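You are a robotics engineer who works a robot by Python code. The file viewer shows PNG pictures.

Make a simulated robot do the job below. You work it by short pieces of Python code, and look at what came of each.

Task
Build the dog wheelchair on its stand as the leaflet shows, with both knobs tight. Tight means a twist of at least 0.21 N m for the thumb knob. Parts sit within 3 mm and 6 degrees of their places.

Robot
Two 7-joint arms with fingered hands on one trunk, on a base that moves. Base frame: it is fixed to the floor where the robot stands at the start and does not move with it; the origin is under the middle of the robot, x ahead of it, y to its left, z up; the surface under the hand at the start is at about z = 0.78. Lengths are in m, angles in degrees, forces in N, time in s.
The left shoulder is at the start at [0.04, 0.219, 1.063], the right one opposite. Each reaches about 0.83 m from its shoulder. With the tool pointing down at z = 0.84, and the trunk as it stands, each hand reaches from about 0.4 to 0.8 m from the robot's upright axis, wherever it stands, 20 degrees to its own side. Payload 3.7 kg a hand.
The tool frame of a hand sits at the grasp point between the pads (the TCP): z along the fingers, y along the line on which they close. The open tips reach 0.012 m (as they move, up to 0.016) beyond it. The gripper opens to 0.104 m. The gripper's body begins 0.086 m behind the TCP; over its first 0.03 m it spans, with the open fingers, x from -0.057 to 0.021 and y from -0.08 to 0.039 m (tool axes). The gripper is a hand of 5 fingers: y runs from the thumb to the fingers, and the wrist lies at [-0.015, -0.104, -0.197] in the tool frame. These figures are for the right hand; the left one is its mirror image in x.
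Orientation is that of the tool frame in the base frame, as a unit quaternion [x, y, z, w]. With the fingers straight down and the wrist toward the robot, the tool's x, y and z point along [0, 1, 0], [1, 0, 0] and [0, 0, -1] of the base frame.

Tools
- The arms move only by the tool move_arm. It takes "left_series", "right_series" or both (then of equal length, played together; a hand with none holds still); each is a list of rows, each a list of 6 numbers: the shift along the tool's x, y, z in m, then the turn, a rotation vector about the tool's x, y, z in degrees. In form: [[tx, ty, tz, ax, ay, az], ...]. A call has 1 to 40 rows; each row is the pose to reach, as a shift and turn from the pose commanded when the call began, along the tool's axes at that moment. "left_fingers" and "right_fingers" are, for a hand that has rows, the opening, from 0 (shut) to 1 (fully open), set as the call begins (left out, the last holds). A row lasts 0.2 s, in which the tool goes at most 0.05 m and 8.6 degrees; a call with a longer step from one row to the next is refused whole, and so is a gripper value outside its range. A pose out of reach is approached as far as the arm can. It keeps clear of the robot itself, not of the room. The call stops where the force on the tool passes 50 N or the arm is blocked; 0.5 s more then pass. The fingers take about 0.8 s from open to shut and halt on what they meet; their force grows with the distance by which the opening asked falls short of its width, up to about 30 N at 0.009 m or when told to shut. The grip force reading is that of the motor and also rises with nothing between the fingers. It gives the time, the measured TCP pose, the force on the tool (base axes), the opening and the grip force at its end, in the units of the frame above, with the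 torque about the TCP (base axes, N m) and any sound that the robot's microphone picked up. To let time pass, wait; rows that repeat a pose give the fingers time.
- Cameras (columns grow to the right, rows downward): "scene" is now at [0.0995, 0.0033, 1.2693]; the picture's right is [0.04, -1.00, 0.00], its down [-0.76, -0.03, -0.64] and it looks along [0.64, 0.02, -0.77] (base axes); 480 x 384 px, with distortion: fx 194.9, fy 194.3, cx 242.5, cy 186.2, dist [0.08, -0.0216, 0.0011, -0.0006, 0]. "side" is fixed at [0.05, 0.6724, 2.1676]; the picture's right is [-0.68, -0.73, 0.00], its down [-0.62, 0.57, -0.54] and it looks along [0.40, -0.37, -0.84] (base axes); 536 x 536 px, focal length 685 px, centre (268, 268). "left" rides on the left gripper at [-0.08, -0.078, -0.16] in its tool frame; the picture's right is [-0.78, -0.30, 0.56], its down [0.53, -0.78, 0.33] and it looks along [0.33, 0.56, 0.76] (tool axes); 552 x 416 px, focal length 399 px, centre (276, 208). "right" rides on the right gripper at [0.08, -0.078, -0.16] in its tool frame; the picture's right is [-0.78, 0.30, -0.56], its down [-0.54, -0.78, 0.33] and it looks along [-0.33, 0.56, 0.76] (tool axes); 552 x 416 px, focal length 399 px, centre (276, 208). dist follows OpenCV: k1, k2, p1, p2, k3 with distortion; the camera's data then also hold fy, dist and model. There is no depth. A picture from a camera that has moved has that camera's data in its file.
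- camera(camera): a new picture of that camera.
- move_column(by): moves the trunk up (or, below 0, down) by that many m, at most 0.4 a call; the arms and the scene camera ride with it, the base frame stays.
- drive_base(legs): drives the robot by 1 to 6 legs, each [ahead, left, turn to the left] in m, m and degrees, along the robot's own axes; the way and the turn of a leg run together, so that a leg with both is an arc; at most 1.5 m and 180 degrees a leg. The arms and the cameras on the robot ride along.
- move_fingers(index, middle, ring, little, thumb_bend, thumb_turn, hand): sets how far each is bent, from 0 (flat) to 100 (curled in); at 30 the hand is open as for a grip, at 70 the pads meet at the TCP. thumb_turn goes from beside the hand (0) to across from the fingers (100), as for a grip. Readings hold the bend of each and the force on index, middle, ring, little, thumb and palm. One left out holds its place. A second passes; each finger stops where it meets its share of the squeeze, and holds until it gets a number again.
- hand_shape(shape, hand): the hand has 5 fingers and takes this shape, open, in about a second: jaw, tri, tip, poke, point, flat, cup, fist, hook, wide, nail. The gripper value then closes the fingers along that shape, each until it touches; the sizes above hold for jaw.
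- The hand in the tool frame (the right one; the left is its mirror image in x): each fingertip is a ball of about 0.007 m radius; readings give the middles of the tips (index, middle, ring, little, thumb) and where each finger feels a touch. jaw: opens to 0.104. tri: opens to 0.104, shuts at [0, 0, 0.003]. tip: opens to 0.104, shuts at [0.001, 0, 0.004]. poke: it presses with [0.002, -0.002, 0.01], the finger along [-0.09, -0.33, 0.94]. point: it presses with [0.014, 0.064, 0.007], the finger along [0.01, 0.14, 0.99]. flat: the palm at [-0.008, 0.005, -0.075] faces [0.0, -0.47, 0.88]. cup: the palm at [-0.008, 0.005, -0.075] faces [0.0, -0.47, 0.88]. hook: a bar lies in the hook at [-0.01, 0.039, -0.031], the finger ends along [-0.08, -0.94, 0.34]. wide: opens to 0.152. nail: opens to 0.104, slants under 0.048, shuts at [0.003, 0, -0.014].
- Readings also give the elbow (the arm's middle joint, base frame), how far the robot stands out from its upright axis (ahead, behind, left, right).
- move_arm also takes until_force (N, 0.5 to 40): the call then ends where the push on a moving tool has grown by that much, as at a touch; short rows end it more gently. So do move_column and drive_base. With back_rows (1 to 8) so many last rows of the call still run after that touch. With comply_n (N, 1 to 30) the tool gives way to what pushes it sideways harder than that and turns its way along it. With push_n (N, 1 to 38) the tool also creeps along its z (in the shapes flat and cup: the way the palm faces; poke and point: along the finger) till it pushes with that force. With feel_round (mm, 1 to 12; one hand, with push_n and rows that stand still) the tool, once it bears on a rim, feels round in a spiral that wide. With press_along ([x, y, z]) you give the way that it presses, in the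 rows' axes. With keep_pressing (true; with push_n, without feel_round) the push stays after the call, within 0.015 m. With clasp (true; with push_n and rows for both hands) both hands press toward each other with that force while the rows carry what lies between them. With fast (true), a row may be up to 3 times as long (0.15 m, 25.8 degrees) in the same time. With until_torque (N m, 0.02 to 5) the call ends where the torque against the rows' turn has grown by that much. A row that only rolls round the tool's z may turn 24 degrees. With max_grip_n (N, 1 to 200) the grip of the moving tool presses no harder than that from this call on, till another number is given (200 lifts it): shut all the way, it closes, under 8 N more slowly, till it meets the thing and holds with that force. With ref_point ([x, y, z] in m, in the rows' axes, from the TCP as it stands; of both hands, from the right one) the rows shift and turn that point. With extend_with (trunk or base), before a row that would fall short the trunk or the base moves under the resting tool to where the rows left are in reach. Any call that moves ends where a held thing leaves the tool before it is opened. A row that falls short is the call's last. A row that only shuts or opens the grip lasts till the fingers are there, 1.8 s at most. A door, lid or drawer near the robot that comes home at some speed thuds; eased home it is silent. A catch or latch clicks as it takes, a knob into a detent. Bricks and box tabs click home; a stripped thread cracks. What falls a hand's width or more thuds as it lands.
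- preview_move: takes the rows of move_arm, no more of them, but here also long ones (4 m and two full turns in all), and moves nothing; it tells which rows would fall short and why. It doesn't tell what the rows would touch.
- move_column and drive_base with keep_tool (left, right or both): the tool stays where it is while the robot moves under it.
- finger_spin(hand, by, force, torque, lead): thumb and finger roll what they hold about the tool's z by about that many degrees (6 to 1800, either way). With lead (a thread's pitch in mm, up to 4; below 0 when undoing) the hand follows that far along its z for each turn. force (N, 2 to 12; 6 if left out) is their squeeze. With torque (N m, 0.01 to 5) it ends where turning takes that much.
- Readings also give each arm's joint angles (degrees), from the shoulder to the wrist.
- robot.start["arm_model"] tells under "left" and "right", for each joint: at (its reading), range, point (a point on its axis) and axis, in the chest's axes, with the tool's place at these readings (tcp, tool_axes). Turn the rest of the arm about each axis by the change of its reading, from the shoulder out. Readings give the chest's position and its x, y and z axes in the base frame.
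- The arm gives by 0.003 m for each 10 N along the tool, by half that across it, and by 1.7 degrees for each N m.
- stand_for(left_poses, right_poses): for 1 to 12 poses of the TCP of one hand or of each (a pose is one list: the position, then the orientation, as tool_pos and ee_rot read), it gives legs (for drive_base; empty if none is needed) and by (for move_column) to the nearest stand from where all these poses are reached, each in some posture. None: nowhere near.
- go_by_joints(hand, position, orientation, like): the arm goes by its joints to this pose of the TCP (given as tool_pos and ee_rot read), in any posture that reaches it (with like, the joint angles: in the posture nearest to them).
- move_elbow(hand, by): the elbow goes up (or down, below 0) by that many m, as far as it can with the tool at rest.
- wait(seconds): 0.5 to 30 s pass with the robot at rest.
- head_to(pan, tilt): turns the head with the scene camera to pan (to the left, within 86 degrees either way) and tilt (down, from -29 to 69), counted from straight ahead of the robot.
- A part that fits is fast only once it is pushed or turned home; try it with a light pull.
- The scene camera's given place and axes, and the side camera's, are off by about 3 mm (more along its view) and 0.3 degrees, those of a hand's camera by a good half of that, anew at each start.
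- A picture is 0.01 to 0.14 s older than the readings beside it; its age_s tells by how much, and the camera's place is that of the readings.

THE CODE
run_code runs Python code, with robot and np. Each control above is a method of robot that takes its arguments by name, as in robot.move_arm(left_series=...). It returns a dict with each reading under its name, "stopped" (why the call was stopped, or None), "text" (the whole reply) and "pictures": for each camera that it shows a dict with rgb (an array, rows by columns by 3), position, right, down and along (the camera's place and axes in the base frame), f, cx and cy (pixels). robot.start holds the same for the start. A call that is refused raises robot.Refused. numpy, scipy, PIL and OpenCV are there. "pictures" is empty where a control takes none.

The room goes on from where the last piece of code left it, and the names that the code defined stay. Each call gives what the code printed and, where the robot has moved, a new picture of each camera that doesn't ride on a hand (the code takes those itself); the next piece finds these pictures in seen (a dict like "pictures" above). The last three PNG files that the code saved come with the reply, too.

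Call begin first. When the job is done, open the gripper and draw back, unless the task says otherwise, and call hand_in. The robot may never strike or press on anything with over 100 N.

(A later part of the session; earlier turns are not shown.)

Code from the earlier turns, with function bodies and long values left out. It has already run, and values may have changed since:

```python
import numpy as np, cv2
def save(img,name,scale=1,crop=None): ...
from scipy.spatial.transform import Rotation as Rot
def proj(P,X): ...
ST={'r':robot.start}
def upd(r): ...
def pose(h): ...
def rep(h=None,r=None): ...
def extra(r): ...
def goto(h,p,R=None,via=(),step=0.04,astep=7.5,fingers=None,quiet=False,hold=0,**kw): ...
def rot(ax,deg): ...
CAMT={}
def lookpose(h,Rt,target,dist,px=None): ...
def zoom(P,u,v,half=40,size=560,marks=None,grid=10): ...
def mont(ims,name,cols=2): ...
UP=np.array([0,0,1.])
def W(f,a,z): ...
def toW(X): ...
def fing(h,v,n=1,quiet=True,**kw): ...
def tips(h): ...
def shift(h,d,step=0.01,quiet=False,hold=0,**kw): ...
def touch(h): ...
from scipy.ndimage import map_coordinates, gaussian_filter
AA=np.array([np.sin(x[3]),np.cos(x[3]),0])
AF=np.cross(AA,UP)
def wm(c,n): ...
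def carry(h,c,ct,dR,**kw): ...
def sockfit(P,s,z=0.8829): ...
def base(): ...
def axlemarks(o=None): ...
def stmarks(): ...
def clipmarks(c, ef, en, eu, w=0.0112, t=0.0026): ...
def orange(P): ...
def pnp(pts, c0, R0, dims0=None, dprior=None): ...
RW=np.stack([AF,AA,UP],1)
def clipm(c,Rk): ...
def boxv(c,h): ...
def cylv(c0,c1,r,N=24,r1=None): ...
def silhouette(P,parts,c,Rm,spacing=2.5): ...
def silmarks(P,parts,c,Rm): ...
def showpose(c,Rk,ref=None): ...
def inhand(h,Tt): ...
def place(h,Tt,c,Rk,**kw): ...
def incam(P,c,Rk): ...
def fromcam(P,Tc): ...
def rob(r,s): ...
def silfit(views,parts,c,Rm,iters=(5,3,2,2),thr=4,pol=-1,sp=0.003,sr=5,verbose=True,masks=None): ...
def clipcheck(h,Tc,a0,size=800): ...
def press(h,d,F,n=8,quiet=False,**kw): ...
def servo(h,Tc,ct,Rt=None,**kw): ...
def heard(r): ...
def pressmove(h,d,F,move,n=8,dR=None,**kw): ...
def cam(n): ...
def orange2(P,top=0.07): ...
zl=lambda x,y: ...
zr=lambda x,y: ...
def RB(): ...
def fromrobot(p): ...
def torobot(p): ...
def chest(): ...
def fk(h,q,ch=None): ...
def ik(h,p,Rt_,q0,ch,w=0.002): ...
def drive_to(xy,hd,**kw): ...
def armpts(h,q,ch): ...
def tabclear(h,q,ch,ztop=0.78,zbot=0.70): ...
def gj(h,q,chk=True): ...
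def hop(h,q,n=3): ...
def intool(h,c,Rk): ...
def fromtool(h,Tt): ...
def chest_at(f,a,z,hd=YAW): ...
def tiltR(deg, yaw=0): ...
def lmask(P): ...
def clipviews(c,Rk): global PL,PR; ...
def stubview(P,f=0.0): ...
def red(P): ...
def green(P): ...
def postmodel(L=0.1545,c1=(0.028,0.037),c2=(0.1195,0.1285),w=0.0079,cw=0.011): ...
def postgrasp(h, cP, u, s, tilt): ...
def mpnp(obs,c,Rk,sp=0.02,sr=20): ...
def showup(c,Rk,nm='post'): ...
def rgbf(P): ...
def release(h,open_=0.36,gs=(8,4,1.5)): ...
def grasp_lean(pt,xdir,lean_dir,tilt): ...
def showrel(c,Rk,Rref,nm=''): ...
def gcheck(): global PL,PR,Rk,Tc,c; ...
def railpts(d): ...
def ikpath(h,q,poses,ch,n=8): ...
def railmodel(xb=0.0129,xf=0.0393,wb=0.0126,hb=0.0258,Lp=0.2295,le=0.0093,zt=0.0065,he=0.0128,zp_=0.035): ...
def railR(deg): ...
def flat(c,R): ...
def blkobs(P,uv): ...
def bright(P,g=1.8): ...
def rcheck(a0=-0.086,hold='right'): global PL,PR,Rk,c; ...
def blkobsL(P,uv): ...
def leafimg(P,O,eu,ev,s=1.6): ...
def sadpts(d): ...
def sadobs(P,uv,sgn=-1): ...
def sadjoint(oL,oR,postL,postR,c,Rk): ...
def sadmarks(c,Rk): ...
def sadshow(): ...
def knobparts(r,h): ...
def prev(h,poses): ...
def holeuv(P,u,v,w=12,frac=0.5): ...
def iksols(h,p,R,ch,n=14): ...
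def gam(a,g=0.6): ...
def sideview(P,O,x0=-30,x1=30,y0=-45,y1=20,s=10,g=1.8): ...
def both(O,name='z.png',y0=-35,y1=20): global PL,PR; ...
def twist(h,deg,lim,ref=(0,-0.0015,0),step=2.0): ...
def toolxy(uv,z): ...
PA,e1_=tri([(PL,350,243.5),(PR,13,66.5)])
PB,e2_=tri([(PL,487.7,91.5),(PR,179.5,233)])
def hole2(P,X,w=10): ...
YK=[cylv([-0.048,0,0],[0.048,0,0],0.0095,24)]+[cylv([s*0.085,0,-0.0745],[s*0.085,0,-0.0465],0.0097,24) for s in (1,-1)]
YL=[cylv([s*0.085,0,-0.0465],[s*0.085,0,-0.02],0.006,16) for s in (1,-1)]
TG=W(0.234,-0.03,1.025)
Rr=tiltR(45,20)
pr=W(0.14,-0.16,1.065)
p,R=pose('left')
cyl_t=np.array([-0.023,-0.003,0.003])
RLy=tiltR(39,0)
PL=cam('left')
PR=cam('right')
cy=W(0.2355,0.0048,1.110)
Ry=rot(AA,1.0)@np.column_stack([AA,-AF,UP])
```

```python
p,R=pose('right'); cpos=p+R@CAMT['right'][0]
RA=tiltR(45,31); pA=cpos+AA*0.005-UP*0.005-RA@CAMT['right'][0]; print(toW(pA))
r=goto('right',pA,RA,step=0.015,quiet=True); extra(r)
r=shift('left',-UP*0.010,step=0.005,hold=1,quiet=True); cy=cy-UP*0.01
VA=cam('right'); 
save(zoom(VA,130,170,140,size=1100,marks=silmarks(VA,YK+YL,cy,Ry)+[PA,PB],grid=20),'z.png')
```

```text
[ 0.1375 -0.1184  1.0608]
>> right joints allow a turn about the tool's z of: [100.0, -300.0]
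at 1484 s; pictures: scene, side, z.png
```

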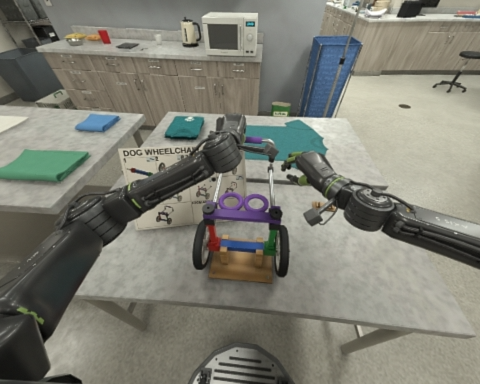

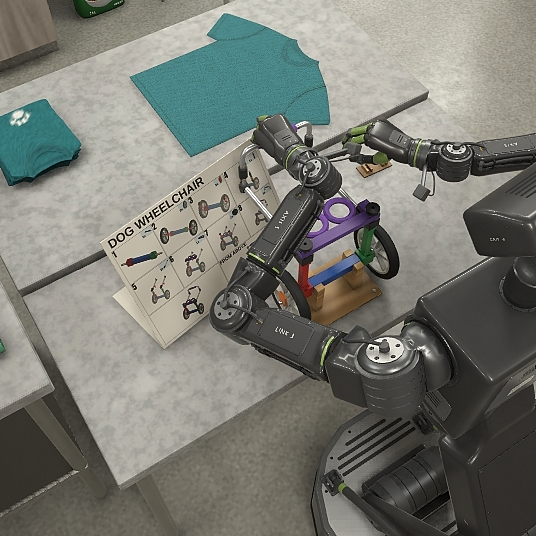

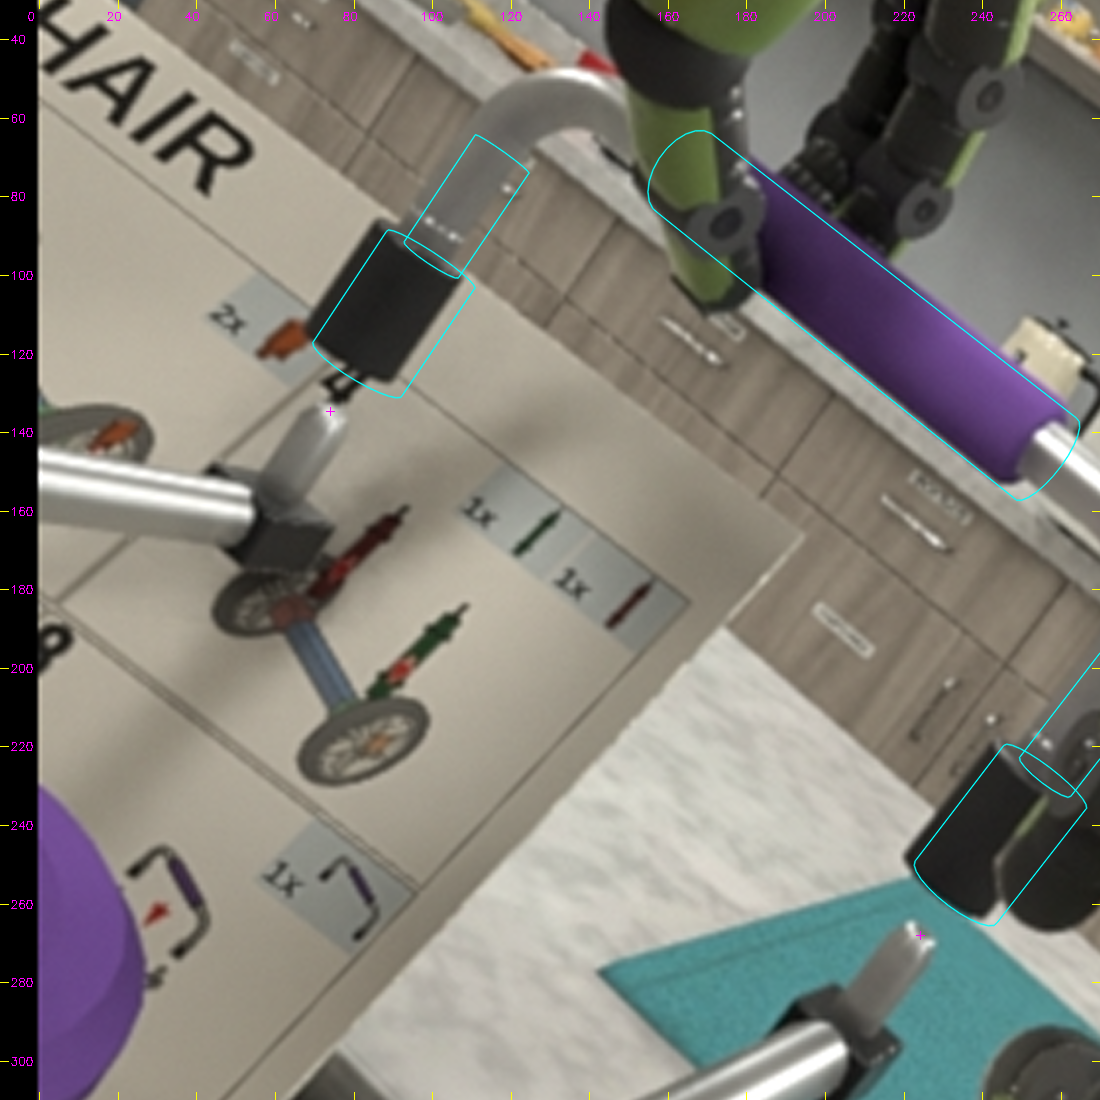

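```python
RBv=tiltR(36,80); pB=W(0.15,-0.33,1.085)-RBv@CAMT['right'][0]; print(toW(pB))
path=[(W(0.16,-0.22,1.07),tiltR(18,30)),(W(0.21,-0.24,1.04),tiltR(18,62)),(pB,RBv)]
print(ikpath('right',np.array(ST['r']['right_joint angles']),path,chest(),n=15))
print(prev('right',path)[:300])
Pf=dict(position=pB+RBv@CAMT['right'][0]); c,M=CAMT['right']
for X in (PA,PB,cy):
    d=(RBv@M).T@(X-Pf['position']); print(276+399*d[0]/d[2],208+399*d[1]/d[2])
```

```text
[ 0.2553 -0.189   1.002 ]
[([107.0, 58.0, -109.0, 107.0, 70.0, -32.0, 33.0], np.float64(0.0), [-0.18, -0.51, 1.26]), ([86.0, 47.0, -86.0, 68.0, 131.0, -52.0, -58.0], np.float64(0.0), [-0.13, -0.47, 1.2]), ([78.0, 16.0, -71.0, 8.0, 146.0, -85.0, -99.0], np.float64(0.72), [-0.06, -0.32, 1.16])]
right hand would fall short: row 3 (row 3: the arm is stretched; short by 0.009 m and 3.0 degrees; no clear posture reaches the last pose from here; it does with the base 0.1 m ahead and 0.0 to the left; it does with the tool turned by [-8.0, -23.0, -18.0] degrees about the base axes; with extend_wi
202.86131560255208 81.34831160372747
221.80640691384136 147.94912019735648
274.6782693694585 21.973924842271884
at 1484 s; pictures: scene, side
```

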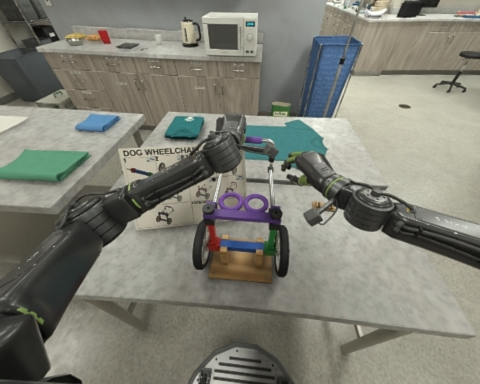

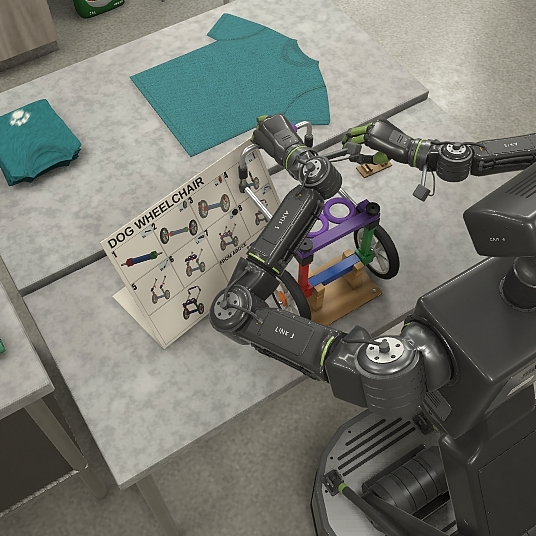

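```python
RBv=tiltR(34,68); pB=W(0.12,-0.295,1.085)-RBv@CAMT['right'][0]; print(toW(pB))
path=[(W(0.15,-0.21,1.07),tiltR(20,30)),(W(0.20,-0.23,1.04),tiltR(20,60)),(pB,RBv)]
print(ikpath('right',np.array(ST['r']['right_joint angles']),path,chest(),n=15))
t=prev('right',path); print(t[:200])
if t.startswith('every'):
    r=goto('right',pB,RBv,via=path[:2],step=0.02,astep=5)
    VB=cam('right')
    save(zoom(VB,190,130,140,size=1100,marks=silmarks(VB,YK+YL,cy,Ry)+[PA,PB],grid=20),'z.png')
```

```text
[ 0.2512 -0.1818  0.9966]
[([104.0, 60.0, -107.0, 111.0, 63.0, -32.0, 40.0], np.float64(0.0), [-0.19, -0.52, 1.25]), ([85.0, 50.0, -86.0, 75.0, 129.0, -46.0, -54.0], np.float64(0.0), [-0.14, -0.48, 1.2]), ([72.0, 33.0, -72.0, 46.0, 144.0, -57.0, -84.0], np.float64(0.0), [-0.1, -0.41, 1.13])]
every row is in reach
right fingertips at the last pose, as now bent (base frame): [[0.768, -0.207, 1.0], [0.784, -0.216, 1.0], [0.77, -0.267, 1.039], [0.778, -0.276, 1.043], [0.764, -0.23, 0.987]]
right pos [ 0.7679 -0.2244  0.9964] q [0.266, 0.919, 0.281, 0.081] F [-0.6, 0.0, 0.2] M [0.04, 0.01, 0.01] gap 0.0106 grip 0.1 ff [0.0, 0.0, 0.0, 0.0, 0.0, 0.0] J [70.2, 33.5, -68.3, 47.8, 140.5, -57.0, -81.7]
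>> right joints allow a turn about the tool's z of: [50.0, -10.0]
at 1488 s; pictures: scene, side, z.png
```

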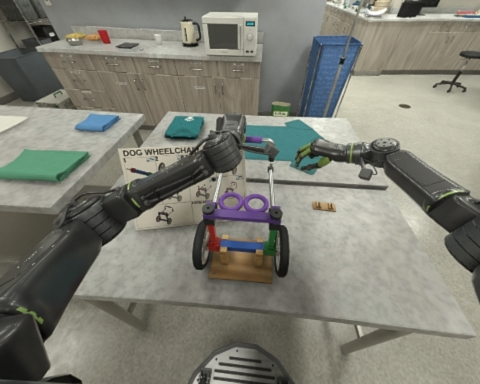

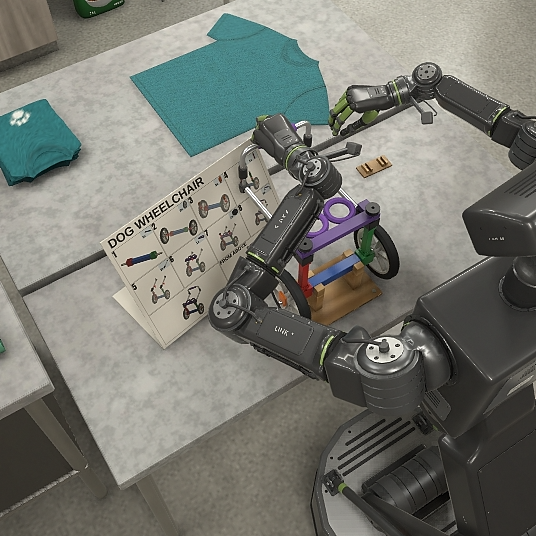

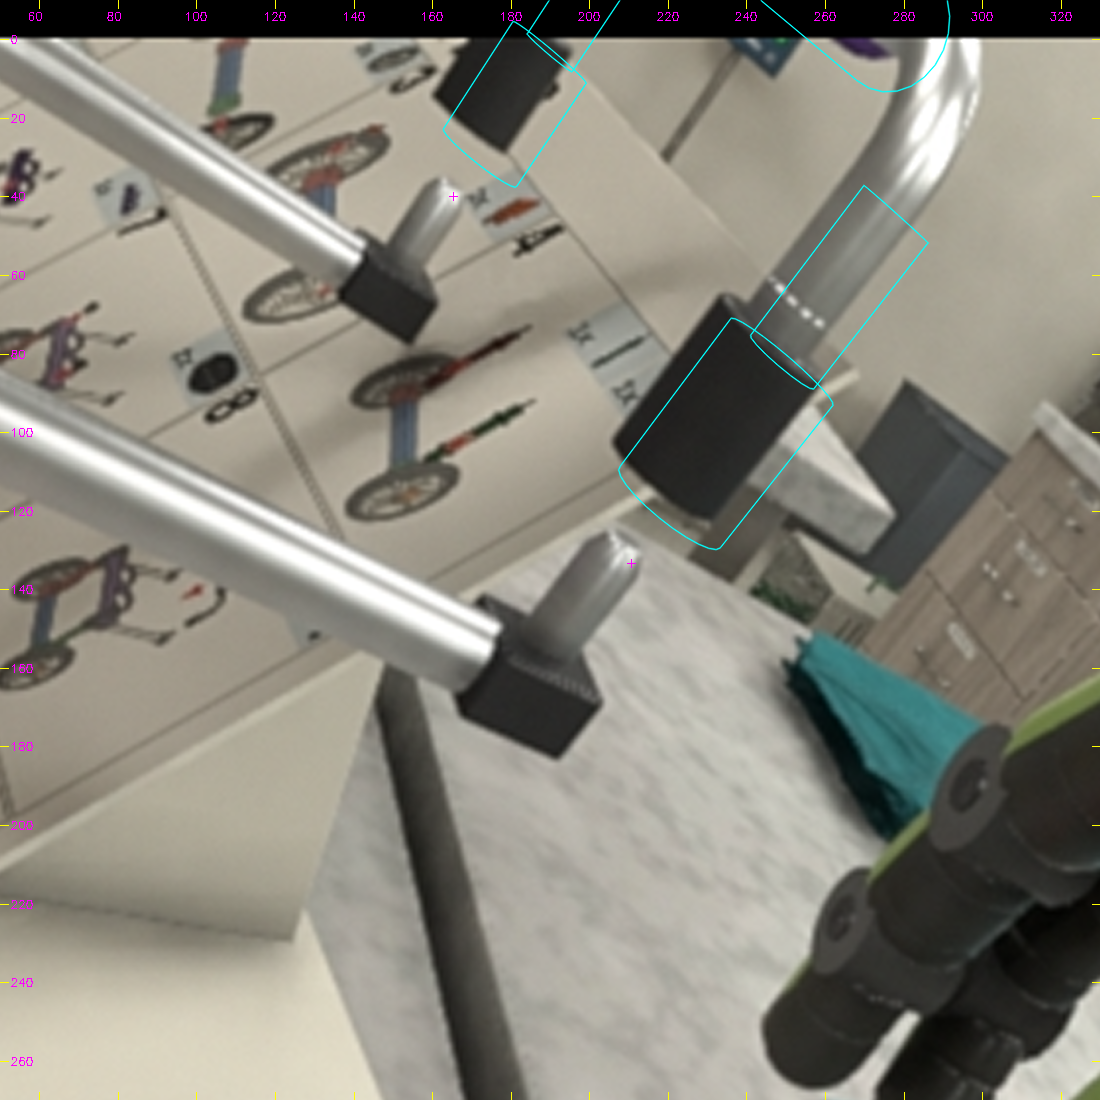

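```python
def pairs(Vs,name='z.png',y0=-50,y1=25):
    ims=[]
    for V in Vs:
        for O in (PA,PB):
            im,ex,d=sideview(V,O,x0=-25,x1=25,y0=y0,y1=y1,s=8,g=1.3); ims.append(im); print((ex@RW).round(3))
    mont(ims,name,len(ims) if len(ims)<=4 else 4)
pairs([VA,VB])
```

```text
[ 0.633 -0.774  0.   ]
[ 0.205 -0.979  0.   ]
[ 0.958 -0.287  0.   ]
[ 0.879 -0.476  0.   ]
at 1488 s; pictures: z.png
```

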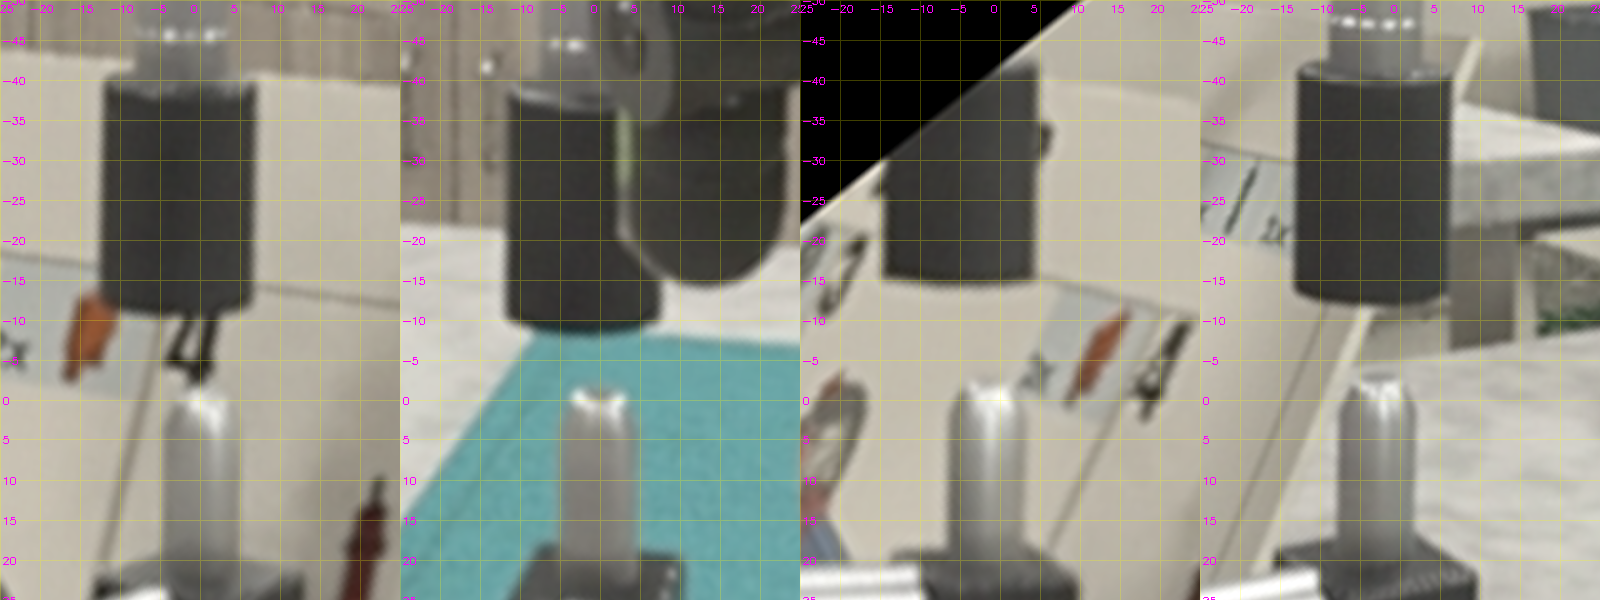

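```python
cm=(PA+PB)/2+UP*0.012
dR=rot('z',-1.15)@rot(AF,-0.85)
r=carry('left',cm,cm+AF*0.0015-AA*0.0016-UP*0.008,dR,step=0.004,hold=2)
VB=cam('right'); pairs([VB],y0=-40,y1=25)
```

```text
left pos [ 0.7912 -0.015   1.0953] q [0.727, 0.599, 0.206, 0.265] F [-0.5, -0.4, -1.0] M [0.0, 0.0, -0.03] gap 0.0126 grip 17.9 ff [9.3, 7.7, 0.1, 0.0, 17.5, 0.1] J [62.0, 23.2, -59.8, 102.1, -0.8, -74.0, 63.3]
>> left joints allow a turn about the tool's z of: [220.0, -100.0]
[ 0.958 -0.285  0.   ]
[ 0.88  -0.475  0.   ]
at 1489 s; pictures: scene, side, z.png
```

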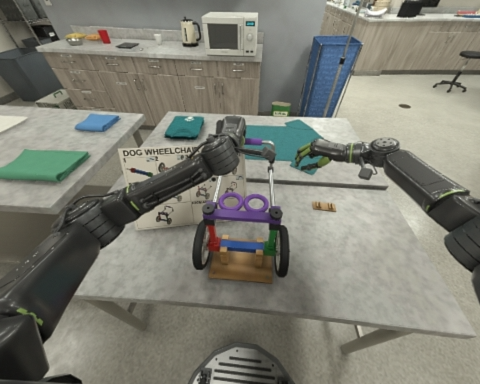

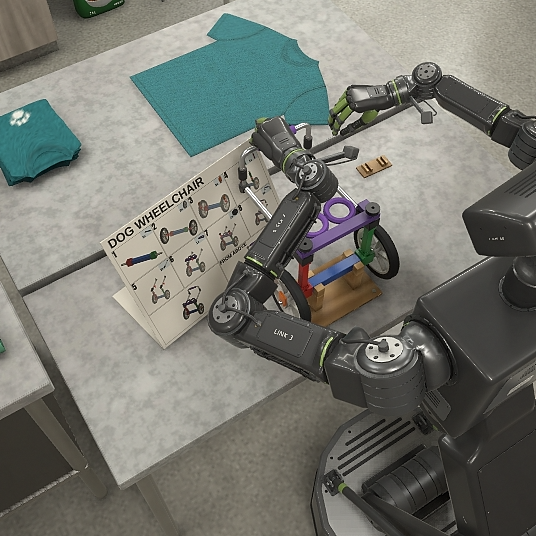

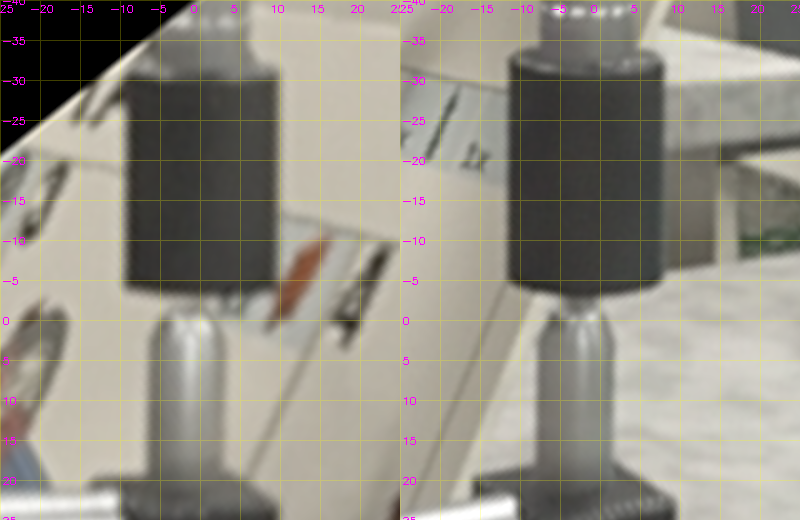

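```python
r=shift('left',-AF*0.0012+AA*0.0003,hold=2,quiet=True)
VB=cam('right')
RA2=tiltR(38,30); pA2=W(-0.04,-0.145,1.115)-RA2@CAMT['right'][0]; print(toW(pA2))
pathA=[(W(0.20,-0.23,1.04),tiltR(20,60)),(W(0.14,-0.19,1.07),tiltR(22,30)),(pA2,RA2)]
t=prev('right',pathA); print(t[:100])
r=goto('right',pA2,RA2,via=pathA[:2],step=0.02,astep=5)
VA=cam('right'); pairs([VA,VB],y0=-40,y1=25)
```

```text
[ 0.1381 -0.1336  1.0375]
every row is in reach
right fingertips at the last pose, as now bent (base frame): [[0.673, -0.141, 
right pos [ 0.666  -0.1558  1.0381] q [0.541, 0.775, 0.27, 0.186] F [0.0, 0.4, -0.6] M [0.0, 0.01, 0.03] gap 0.0106 grip 0.2 ff [0.0, 0.0, 0.0, 0.0, 0.1, 0.1] J [70.4, 56.0, -83.3, 120.3, 7.6, -35.1, 73.5]
>> right joints allow a turn about the tool's z of: [130.0, -310.0]
[ 0.651 -0.759  0.   ]
[ 0.23  -0.973  0.   ]
[ 0.958 -0.286  0.   ]
[ 0.88  -0.475  0.   ]
at 1493 s; pictures: scene, side, z.png
```

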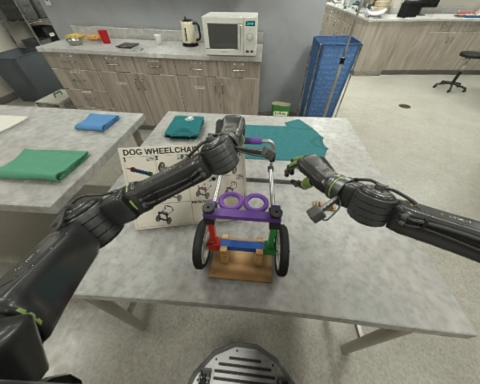

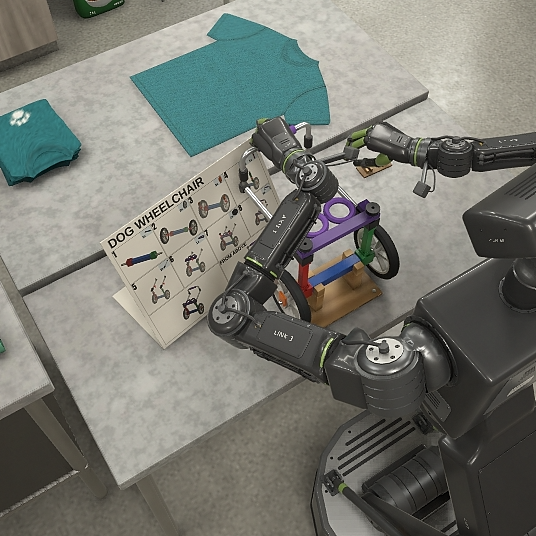

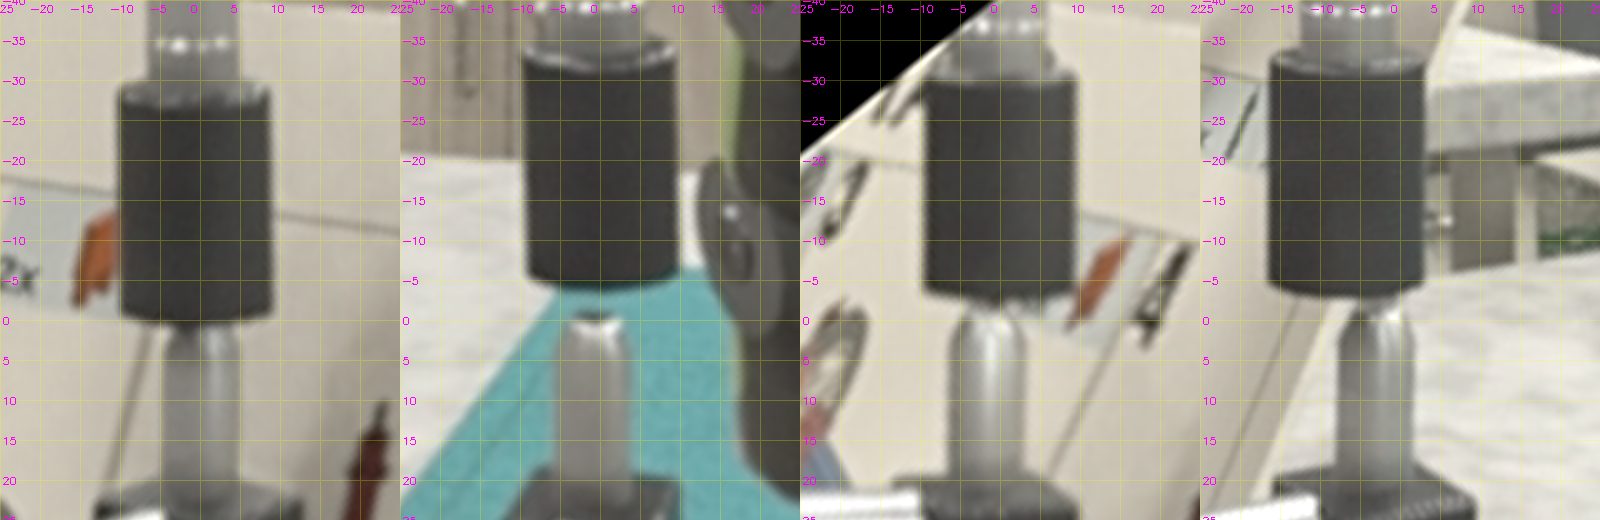

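```python
Vs=[]
for i in range(4):
    r=upd(robot.wait(seconds=0.6)); Vs.append(cam('right')); print(r['left_tool_pos'],r['left_ee_rot'],r['left_finger forces'],np.round(tips('left')[[0,1,4]]*1000,1).tolist())
pairs(Vs,y0=-40,y1=25)
```

```text
[0.7905, -0.0118, 1.0955] [0.727, 0.599, 0.207, 0.264] [9.0, 7.1, 0.0, 0.0, 16.7, 0.1] [[-6.8, 11.4, 3.7], [8.3, 11.7, 4.6], [-0.2, -16.6, 3.0]]
[0.7905, -0.0118, 1.0955] [0.727, 0.599, 0.207, 0.264] [9.0, 7.1, 0.1, 0.0, 16.6, 0.0] [[-6.8, 11.4, 3.7], [8.3, 11.7, 4.6], [-0.2, -16.6, 3.0]]
[0.7905, -0.0118, 1.0955] [0.727, 0.599, 0.207, 0.264] [9.3, 7.5, 0.1, 0.1, 17.4, 0.1] [[-8.6, 10.7, 4.1], [9.9, 11.5, 4.3], [0.7, -17.2, 2.8]]
[0.7905, -0.0118, 1.0955] [0.727, 0.599, 0.207, 0.264] [9.3, 7.5, 0.0, 0.0, 17.3, 0.0] [[-8.6, 10.7, 4.1], [9.9, 11.5, 4.3], [0.7, -17.2, 2.8]]
[ 0.651 -0.759  0.   ]
[ 0.229 -0.974  0.   ]
[ 0.651 -0.759  0.   ]
[ 0.229 -0.974  0.   ]
[ 0.651 -0.759  0.   ]
[ 0.229 -0.974  0.   ]
[ 0.651 -0.759  0.   ]
[ 0.229 -0.974  0.   ]
at 1496 s; pictures: scene, side, z.png
```

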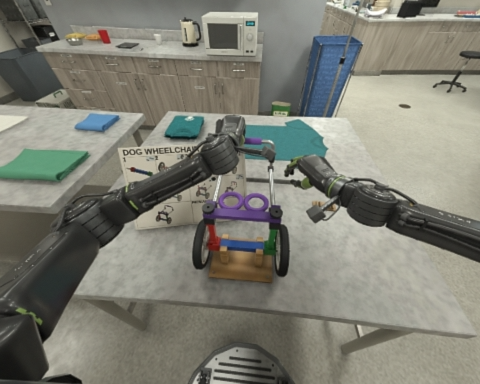

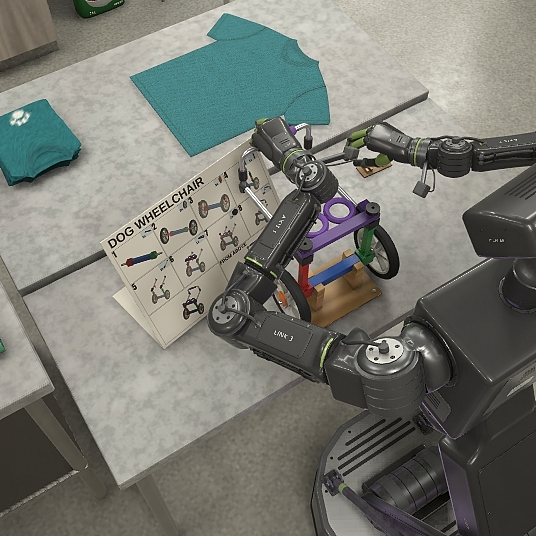

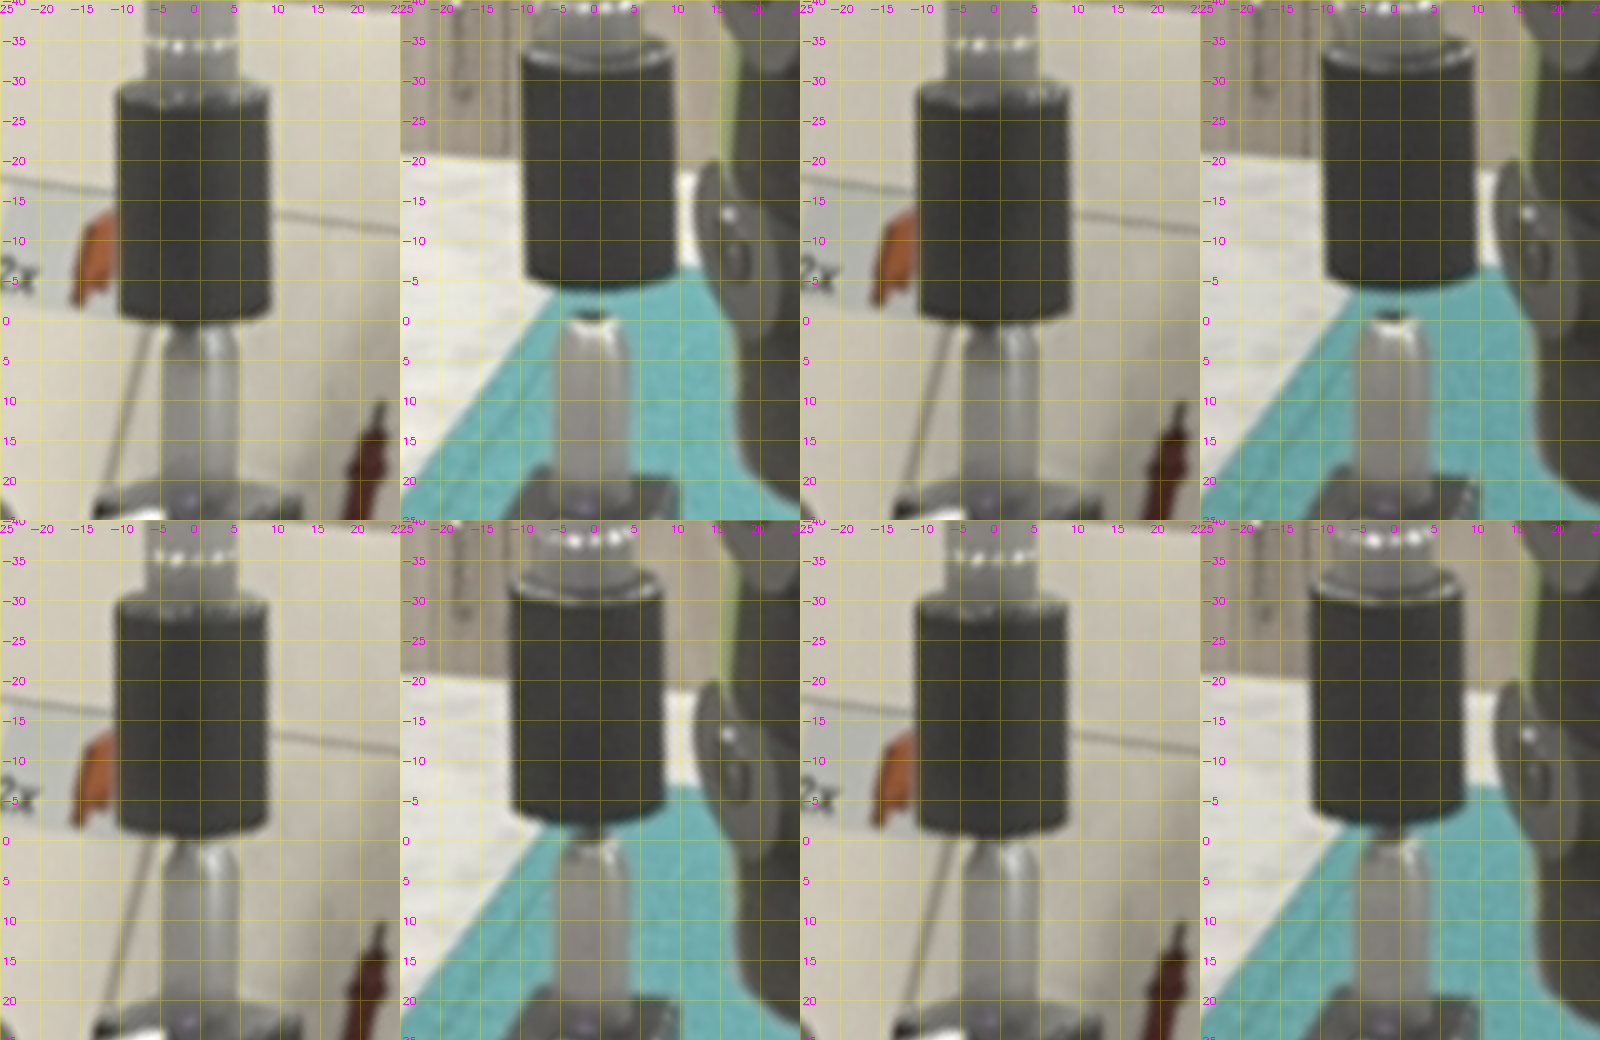

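```python
r=shift('left',UP*0.005,hold=1,quiet=True)
r=fing('left',0,n=5,max_grip_n=200,quiet=False); touch('left')
def sockmeas(P):
    out=[]
    for O in (PA,PB):
        d=O-np.array(P['position']); d[2]=0; d/=np.linalg.norm(d); ex=np.cross(d,UP)
        xs=np.arange(-22,22.01,0.1); ys=np.arange(-50,16,0.1)
        X=O+xs[None,:,None]*ex/1000-ys[:,None,None]*UP/1000
        q=proj(P,X.reshape(-1,3)).reshape(len(ys),len(xs),2)
        g=map_coordinates(P['rgb'].astype(float).mean(2),[q[...,1],q[...,0]],order=1,mode='nearest')
        out.append((xs,ys,g))
    return out
def sockpos(P,yrow=-22):
    o=[]
    for xs,ys,g in sockmeas(P):
        j=np.argmin(abs(ys-yrow)); row=g[j-20:j+20].mean(0); i0=len(xs)//2; lo=np.median(row[i0-30:i0+30])
        l=i0
        while l>0 and row[l]<lo+45: l-=1
        rr=i0
        while rr<len(xs)-1 and row[rr]<lo+45: rr+=1
        col=g[:,min(l+15,len(xs)-1):l+25].mean(1); k=j
        while k<len(ys)-1 and col[k]<lo+30: k+=1
        o.append((round((xs[l]+xs[rr])/2,1),round(xs[rr]-xs[l],1),round(ys[k],1)))
    return [tuple(map(float,t)) for t in o]
for i in range(8):
    r=upd(robot.wait(seconds=0.7)); V=cam('right'); print(sockpos(V),r['left_finger forces'],r['left_finger_gap'])
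pairs([V],y0=-45,y1=25)
```

```text
left pos [ 0.7906 -0.013   1.0999] q [0.727, 0.599, 0.207, 0.264] F [0.2, 0.9, -0.4] M [0.02, 0.05, -0.03] gap 0.0103 grip 29.8 ff [15.0, 13.8, 0.1, 0.0, 28.8, 0.0] J [62.9, 23.2, -59.6, 102.5, 0.2, -74.8, 62.9]
>> left joints allow a turn about the tool's z of: [220.0, -100.0]
['left_touch: [[-0.006, 0.0056, 0.0032], [0.0069, 0.0081, 0.0027], -, -, [0.0032, -0.0133, 0.0024]]'] [[-6.2, 10.3, 3.2], [6.1, 12.4, 5.1], [26.1, -4.6, -65.4], [37.3, -6.3, -69.9], [3.2, -17.1, 1.2]]
[(-4.5, 18.7, -7.3), (-1.1, 18.7, -9.8)] [16.5, 12.4, 0.0, 0.0, 29.1, 0.0] 0.0102
[(-7.2, 20.0, -1.6), (0.0, 44.0, -20.7)] [17.3, 9.6, 0.0, 0.1, 27.4, 0.1] 0.012
[(-5.9, 19.6, -1.8), (5.7, 17.5, -19.9)] [18.0, 12.7, 0.0, 0.1, 31.1, 0.1] 0.0098
[(0.0, 44.0, 15.9), (-4.1, 18.2, -6.1)] [15.2, 14.5, 0.0, 0.0, 30.7, 0.1] 0.0097
[(0.0, 44.0, 15.9), (0.0, 44.0, -20.7)] [9.4, 0.1, 0.1, 0.0, 8.5, 0.0] 0.0058
[(0.0, 44.0, 15.9), (0.0, 44.0, -20.6)] [15.1, 0.0, 0.7, 0.0, 12.5, 0.1] 0.0032
[(0.0, 44.0, 15.9), (0.0, 44.0, -20.7)] [13.2, 1.2, 0.5, 0.0, 13.4, 0.1] 0.0019
[(0.0, 44.0, 15.9), (0.0, 44.0, -20.7)] [13.7, 1.2, 0.7, 0.1, 13.6, 0.1] 0.0017
[ 0.651 -0.759  0.   ]
[ 0.229 -0.974  0.   ]
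at 1503 s; pictures: scene, side, z.png
```

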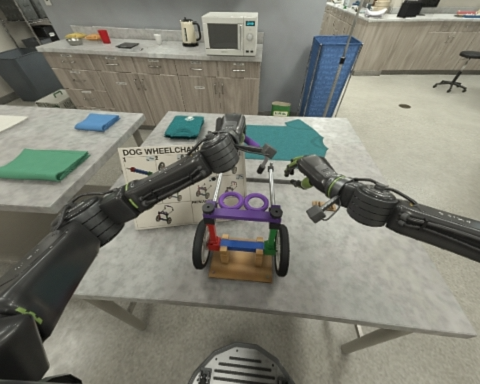

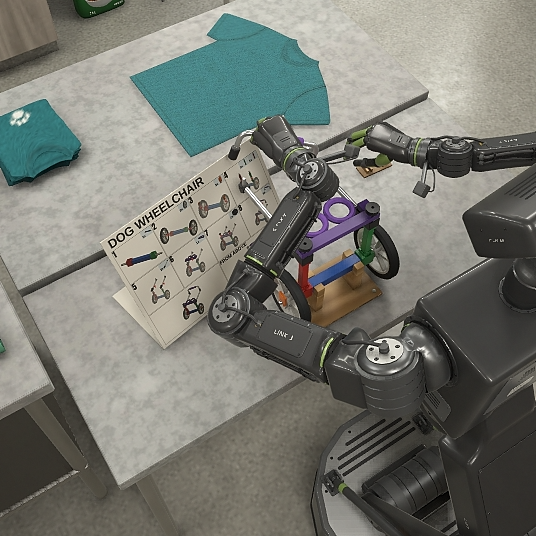

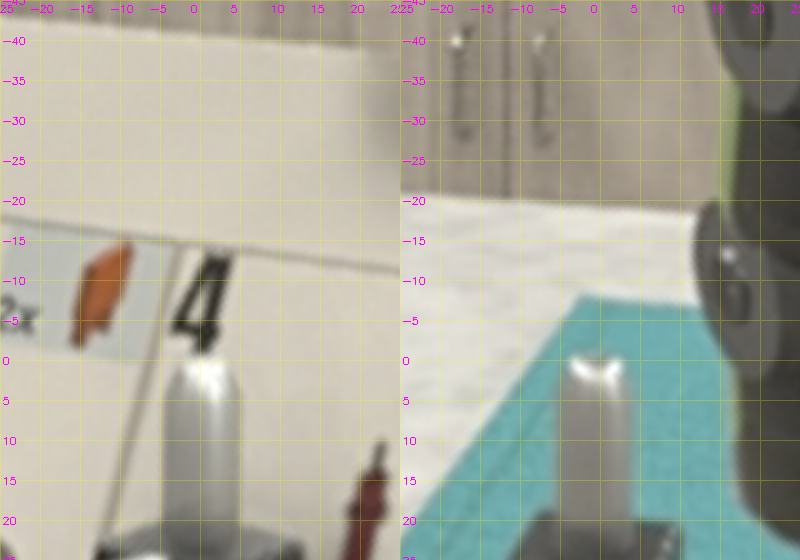

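```python
PL=cam('left'); PR=cam('right'); D=cam('side'); S=cam('scene'); rep('left'); touch('left')
mont([PL['rgb'],PR['rgb']],'r.png'); save(D,'d.png',scale=7,crop=(210,95,350,215)); save(PR,'z.png',scale=2)
```

```text
left pos [ 0.7906 -0.0131  1.0999] q [0.727, 0.598, 0.207, 0.265] F [-0.3, -0.7, -0.3] M [0.03, 0.01, 0.0] gap 0.0017 grip 30.2 ff [13.7, 1.2, 0.7, 0.1, 13.6, 0.1] J [62.9, 23.2, -59.6, 102.5, 0.2, -74.8, 62.9]
['left_touch: [[-0.0083, 0.0085, -0.0195], [0.0119, 0.0216, -0.0179], [0.0283, 0.0187, -0.0275], -, [0.0013, -0.0076, -0.0207]]'] [[-7.6, -1.0, 0.6], [8.7, 5.9, 4.1], [25.2, -3.9, -64.8], [37.3, -6.3, -69.9], [6.8, -2.4, -2.1]]
at 1503 s; pictures: r.png, d.png, z.png
```

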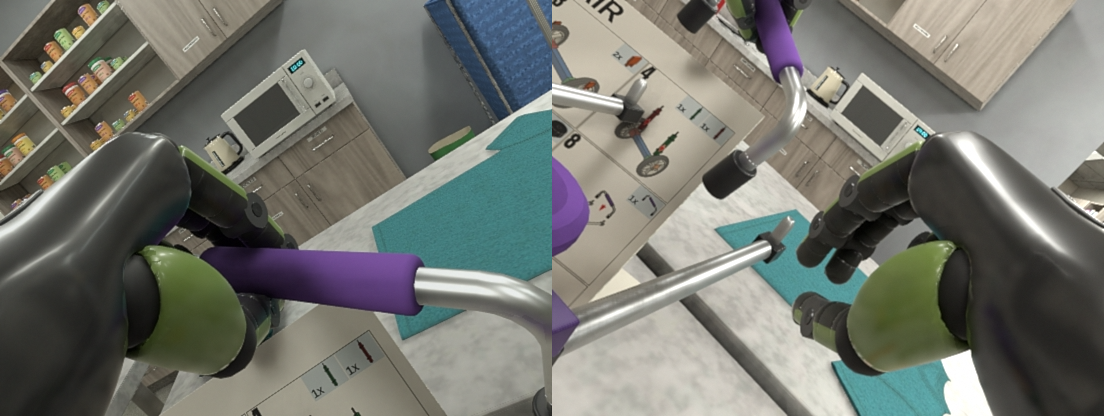

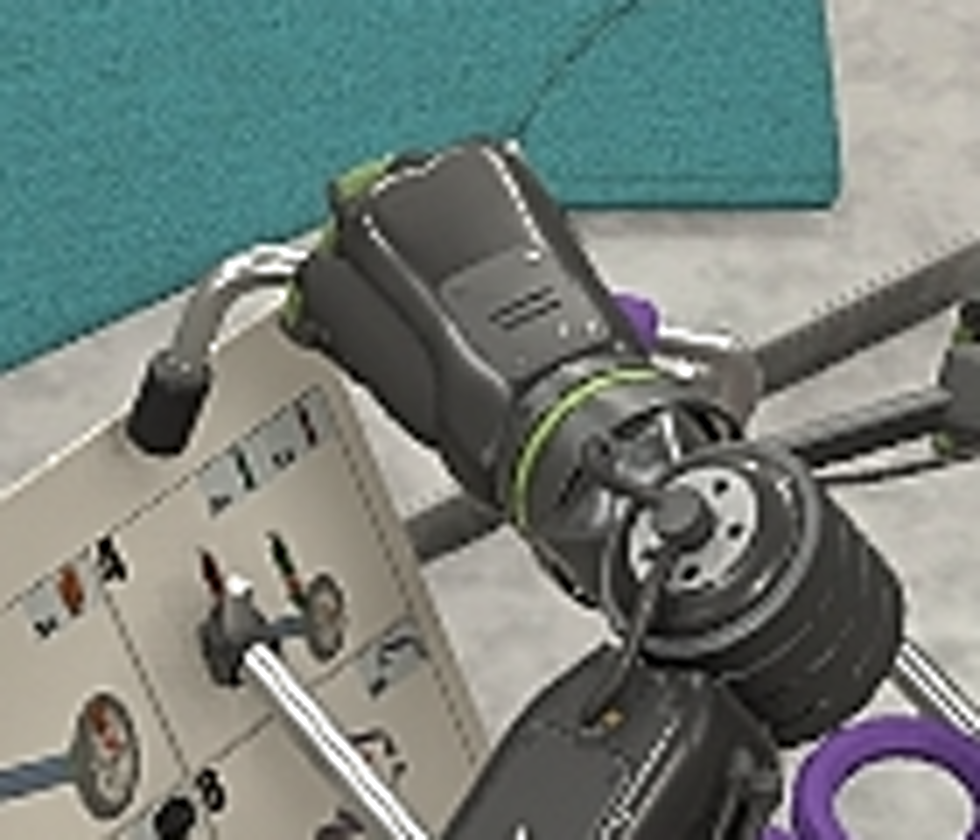

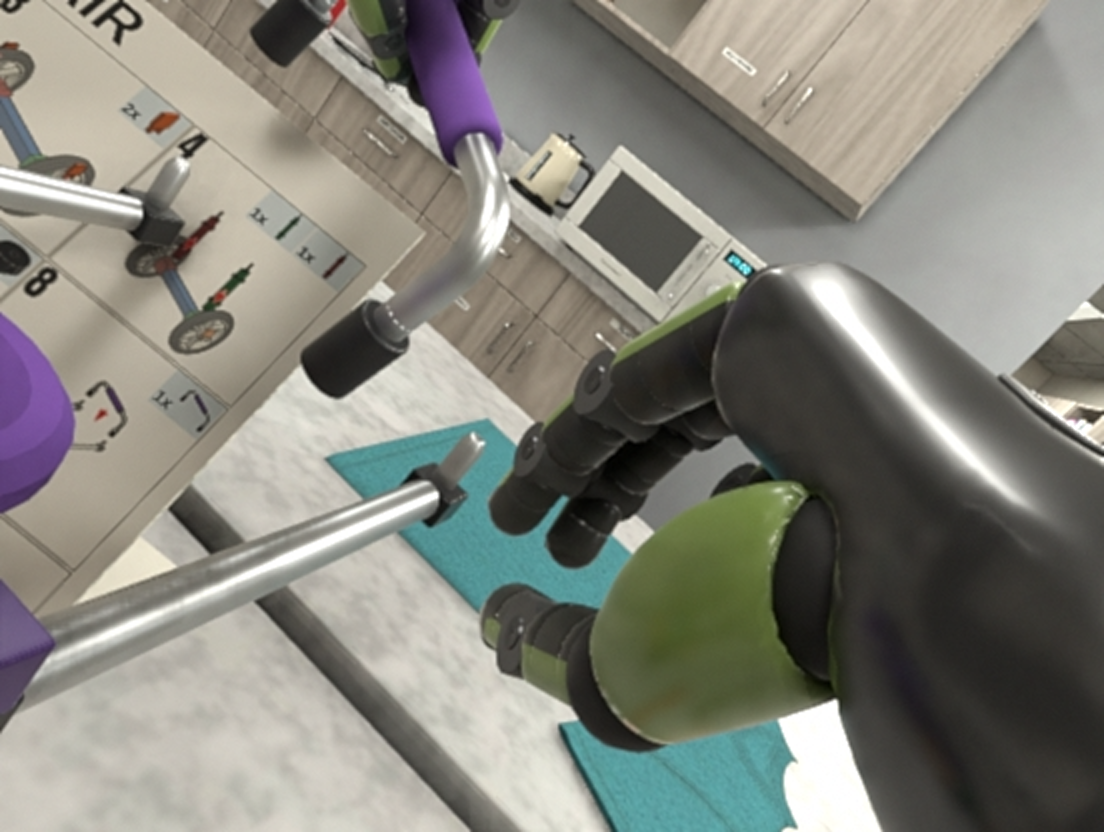

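```python
p,R=pose('left')
c0=p+R@np.array([-0.022,-0.010,-0.021]); Ry0=Rot.from_rotvec(R[:,2]*np.radians(30)).as_matrix()@np.column_stack([AA,-AF,UP])
obs=[(PR,[-0.085,0,-0.0745],(160.5,187)),(PR,[-0.085,0,-0.0465],(194.5,163)),(PR,[-0.048,0,0],(239,74.5)),(PR,[0.085,0,-0.0745],(134,23)),
     (PL,[-0.048,0,0],(419,286)),(D,[0.085,0,-0.0465],(235.4,147.8)),(D,[-0.048,0,0],(302.5,141))]
c1,R1=mpnp(obs,c0,Ry0,sp=0.05,sr=40)
c2,R2=silfit([(PR,rgbf(PR)),(PL,rgbf(PL))],YK,c1,R1,iters=(4,3,2),pol=0,thr=8)
print(toW(c2),(RW.T@R2).round(3),R.T@(c2-p))
mont([zoom(PR,190,100,110,marks=silmarks(PR,YK+YL,c2,R2),grid=20),zoom(PL,380,280,170,marks=silmarks(PL,YK+YL,c2,R2),grid=20),zoom(D,270,150,60,marks=silmarks(D,YK+YL,c2,R2))],'z.png',3)
```

```text
res [[1.8, -1.4], [-1.3, -0.7], [-3.2, 0.3], [-0.7, 0.4], [1.1, -1.5], [0.5, -0.8], [-0.0, 0.4]]
sil n [135, 175] med 0.41
[0.2106 0.0075 1.1128] [[ 0.45  -0.886 -0.111]
 [ 0.832  0.462 -0.308]
 [ 0.324  0.046  0.945]] [-0.0222 -0.0115 -0.0256]
at 1503 s; pictures: z.png
```

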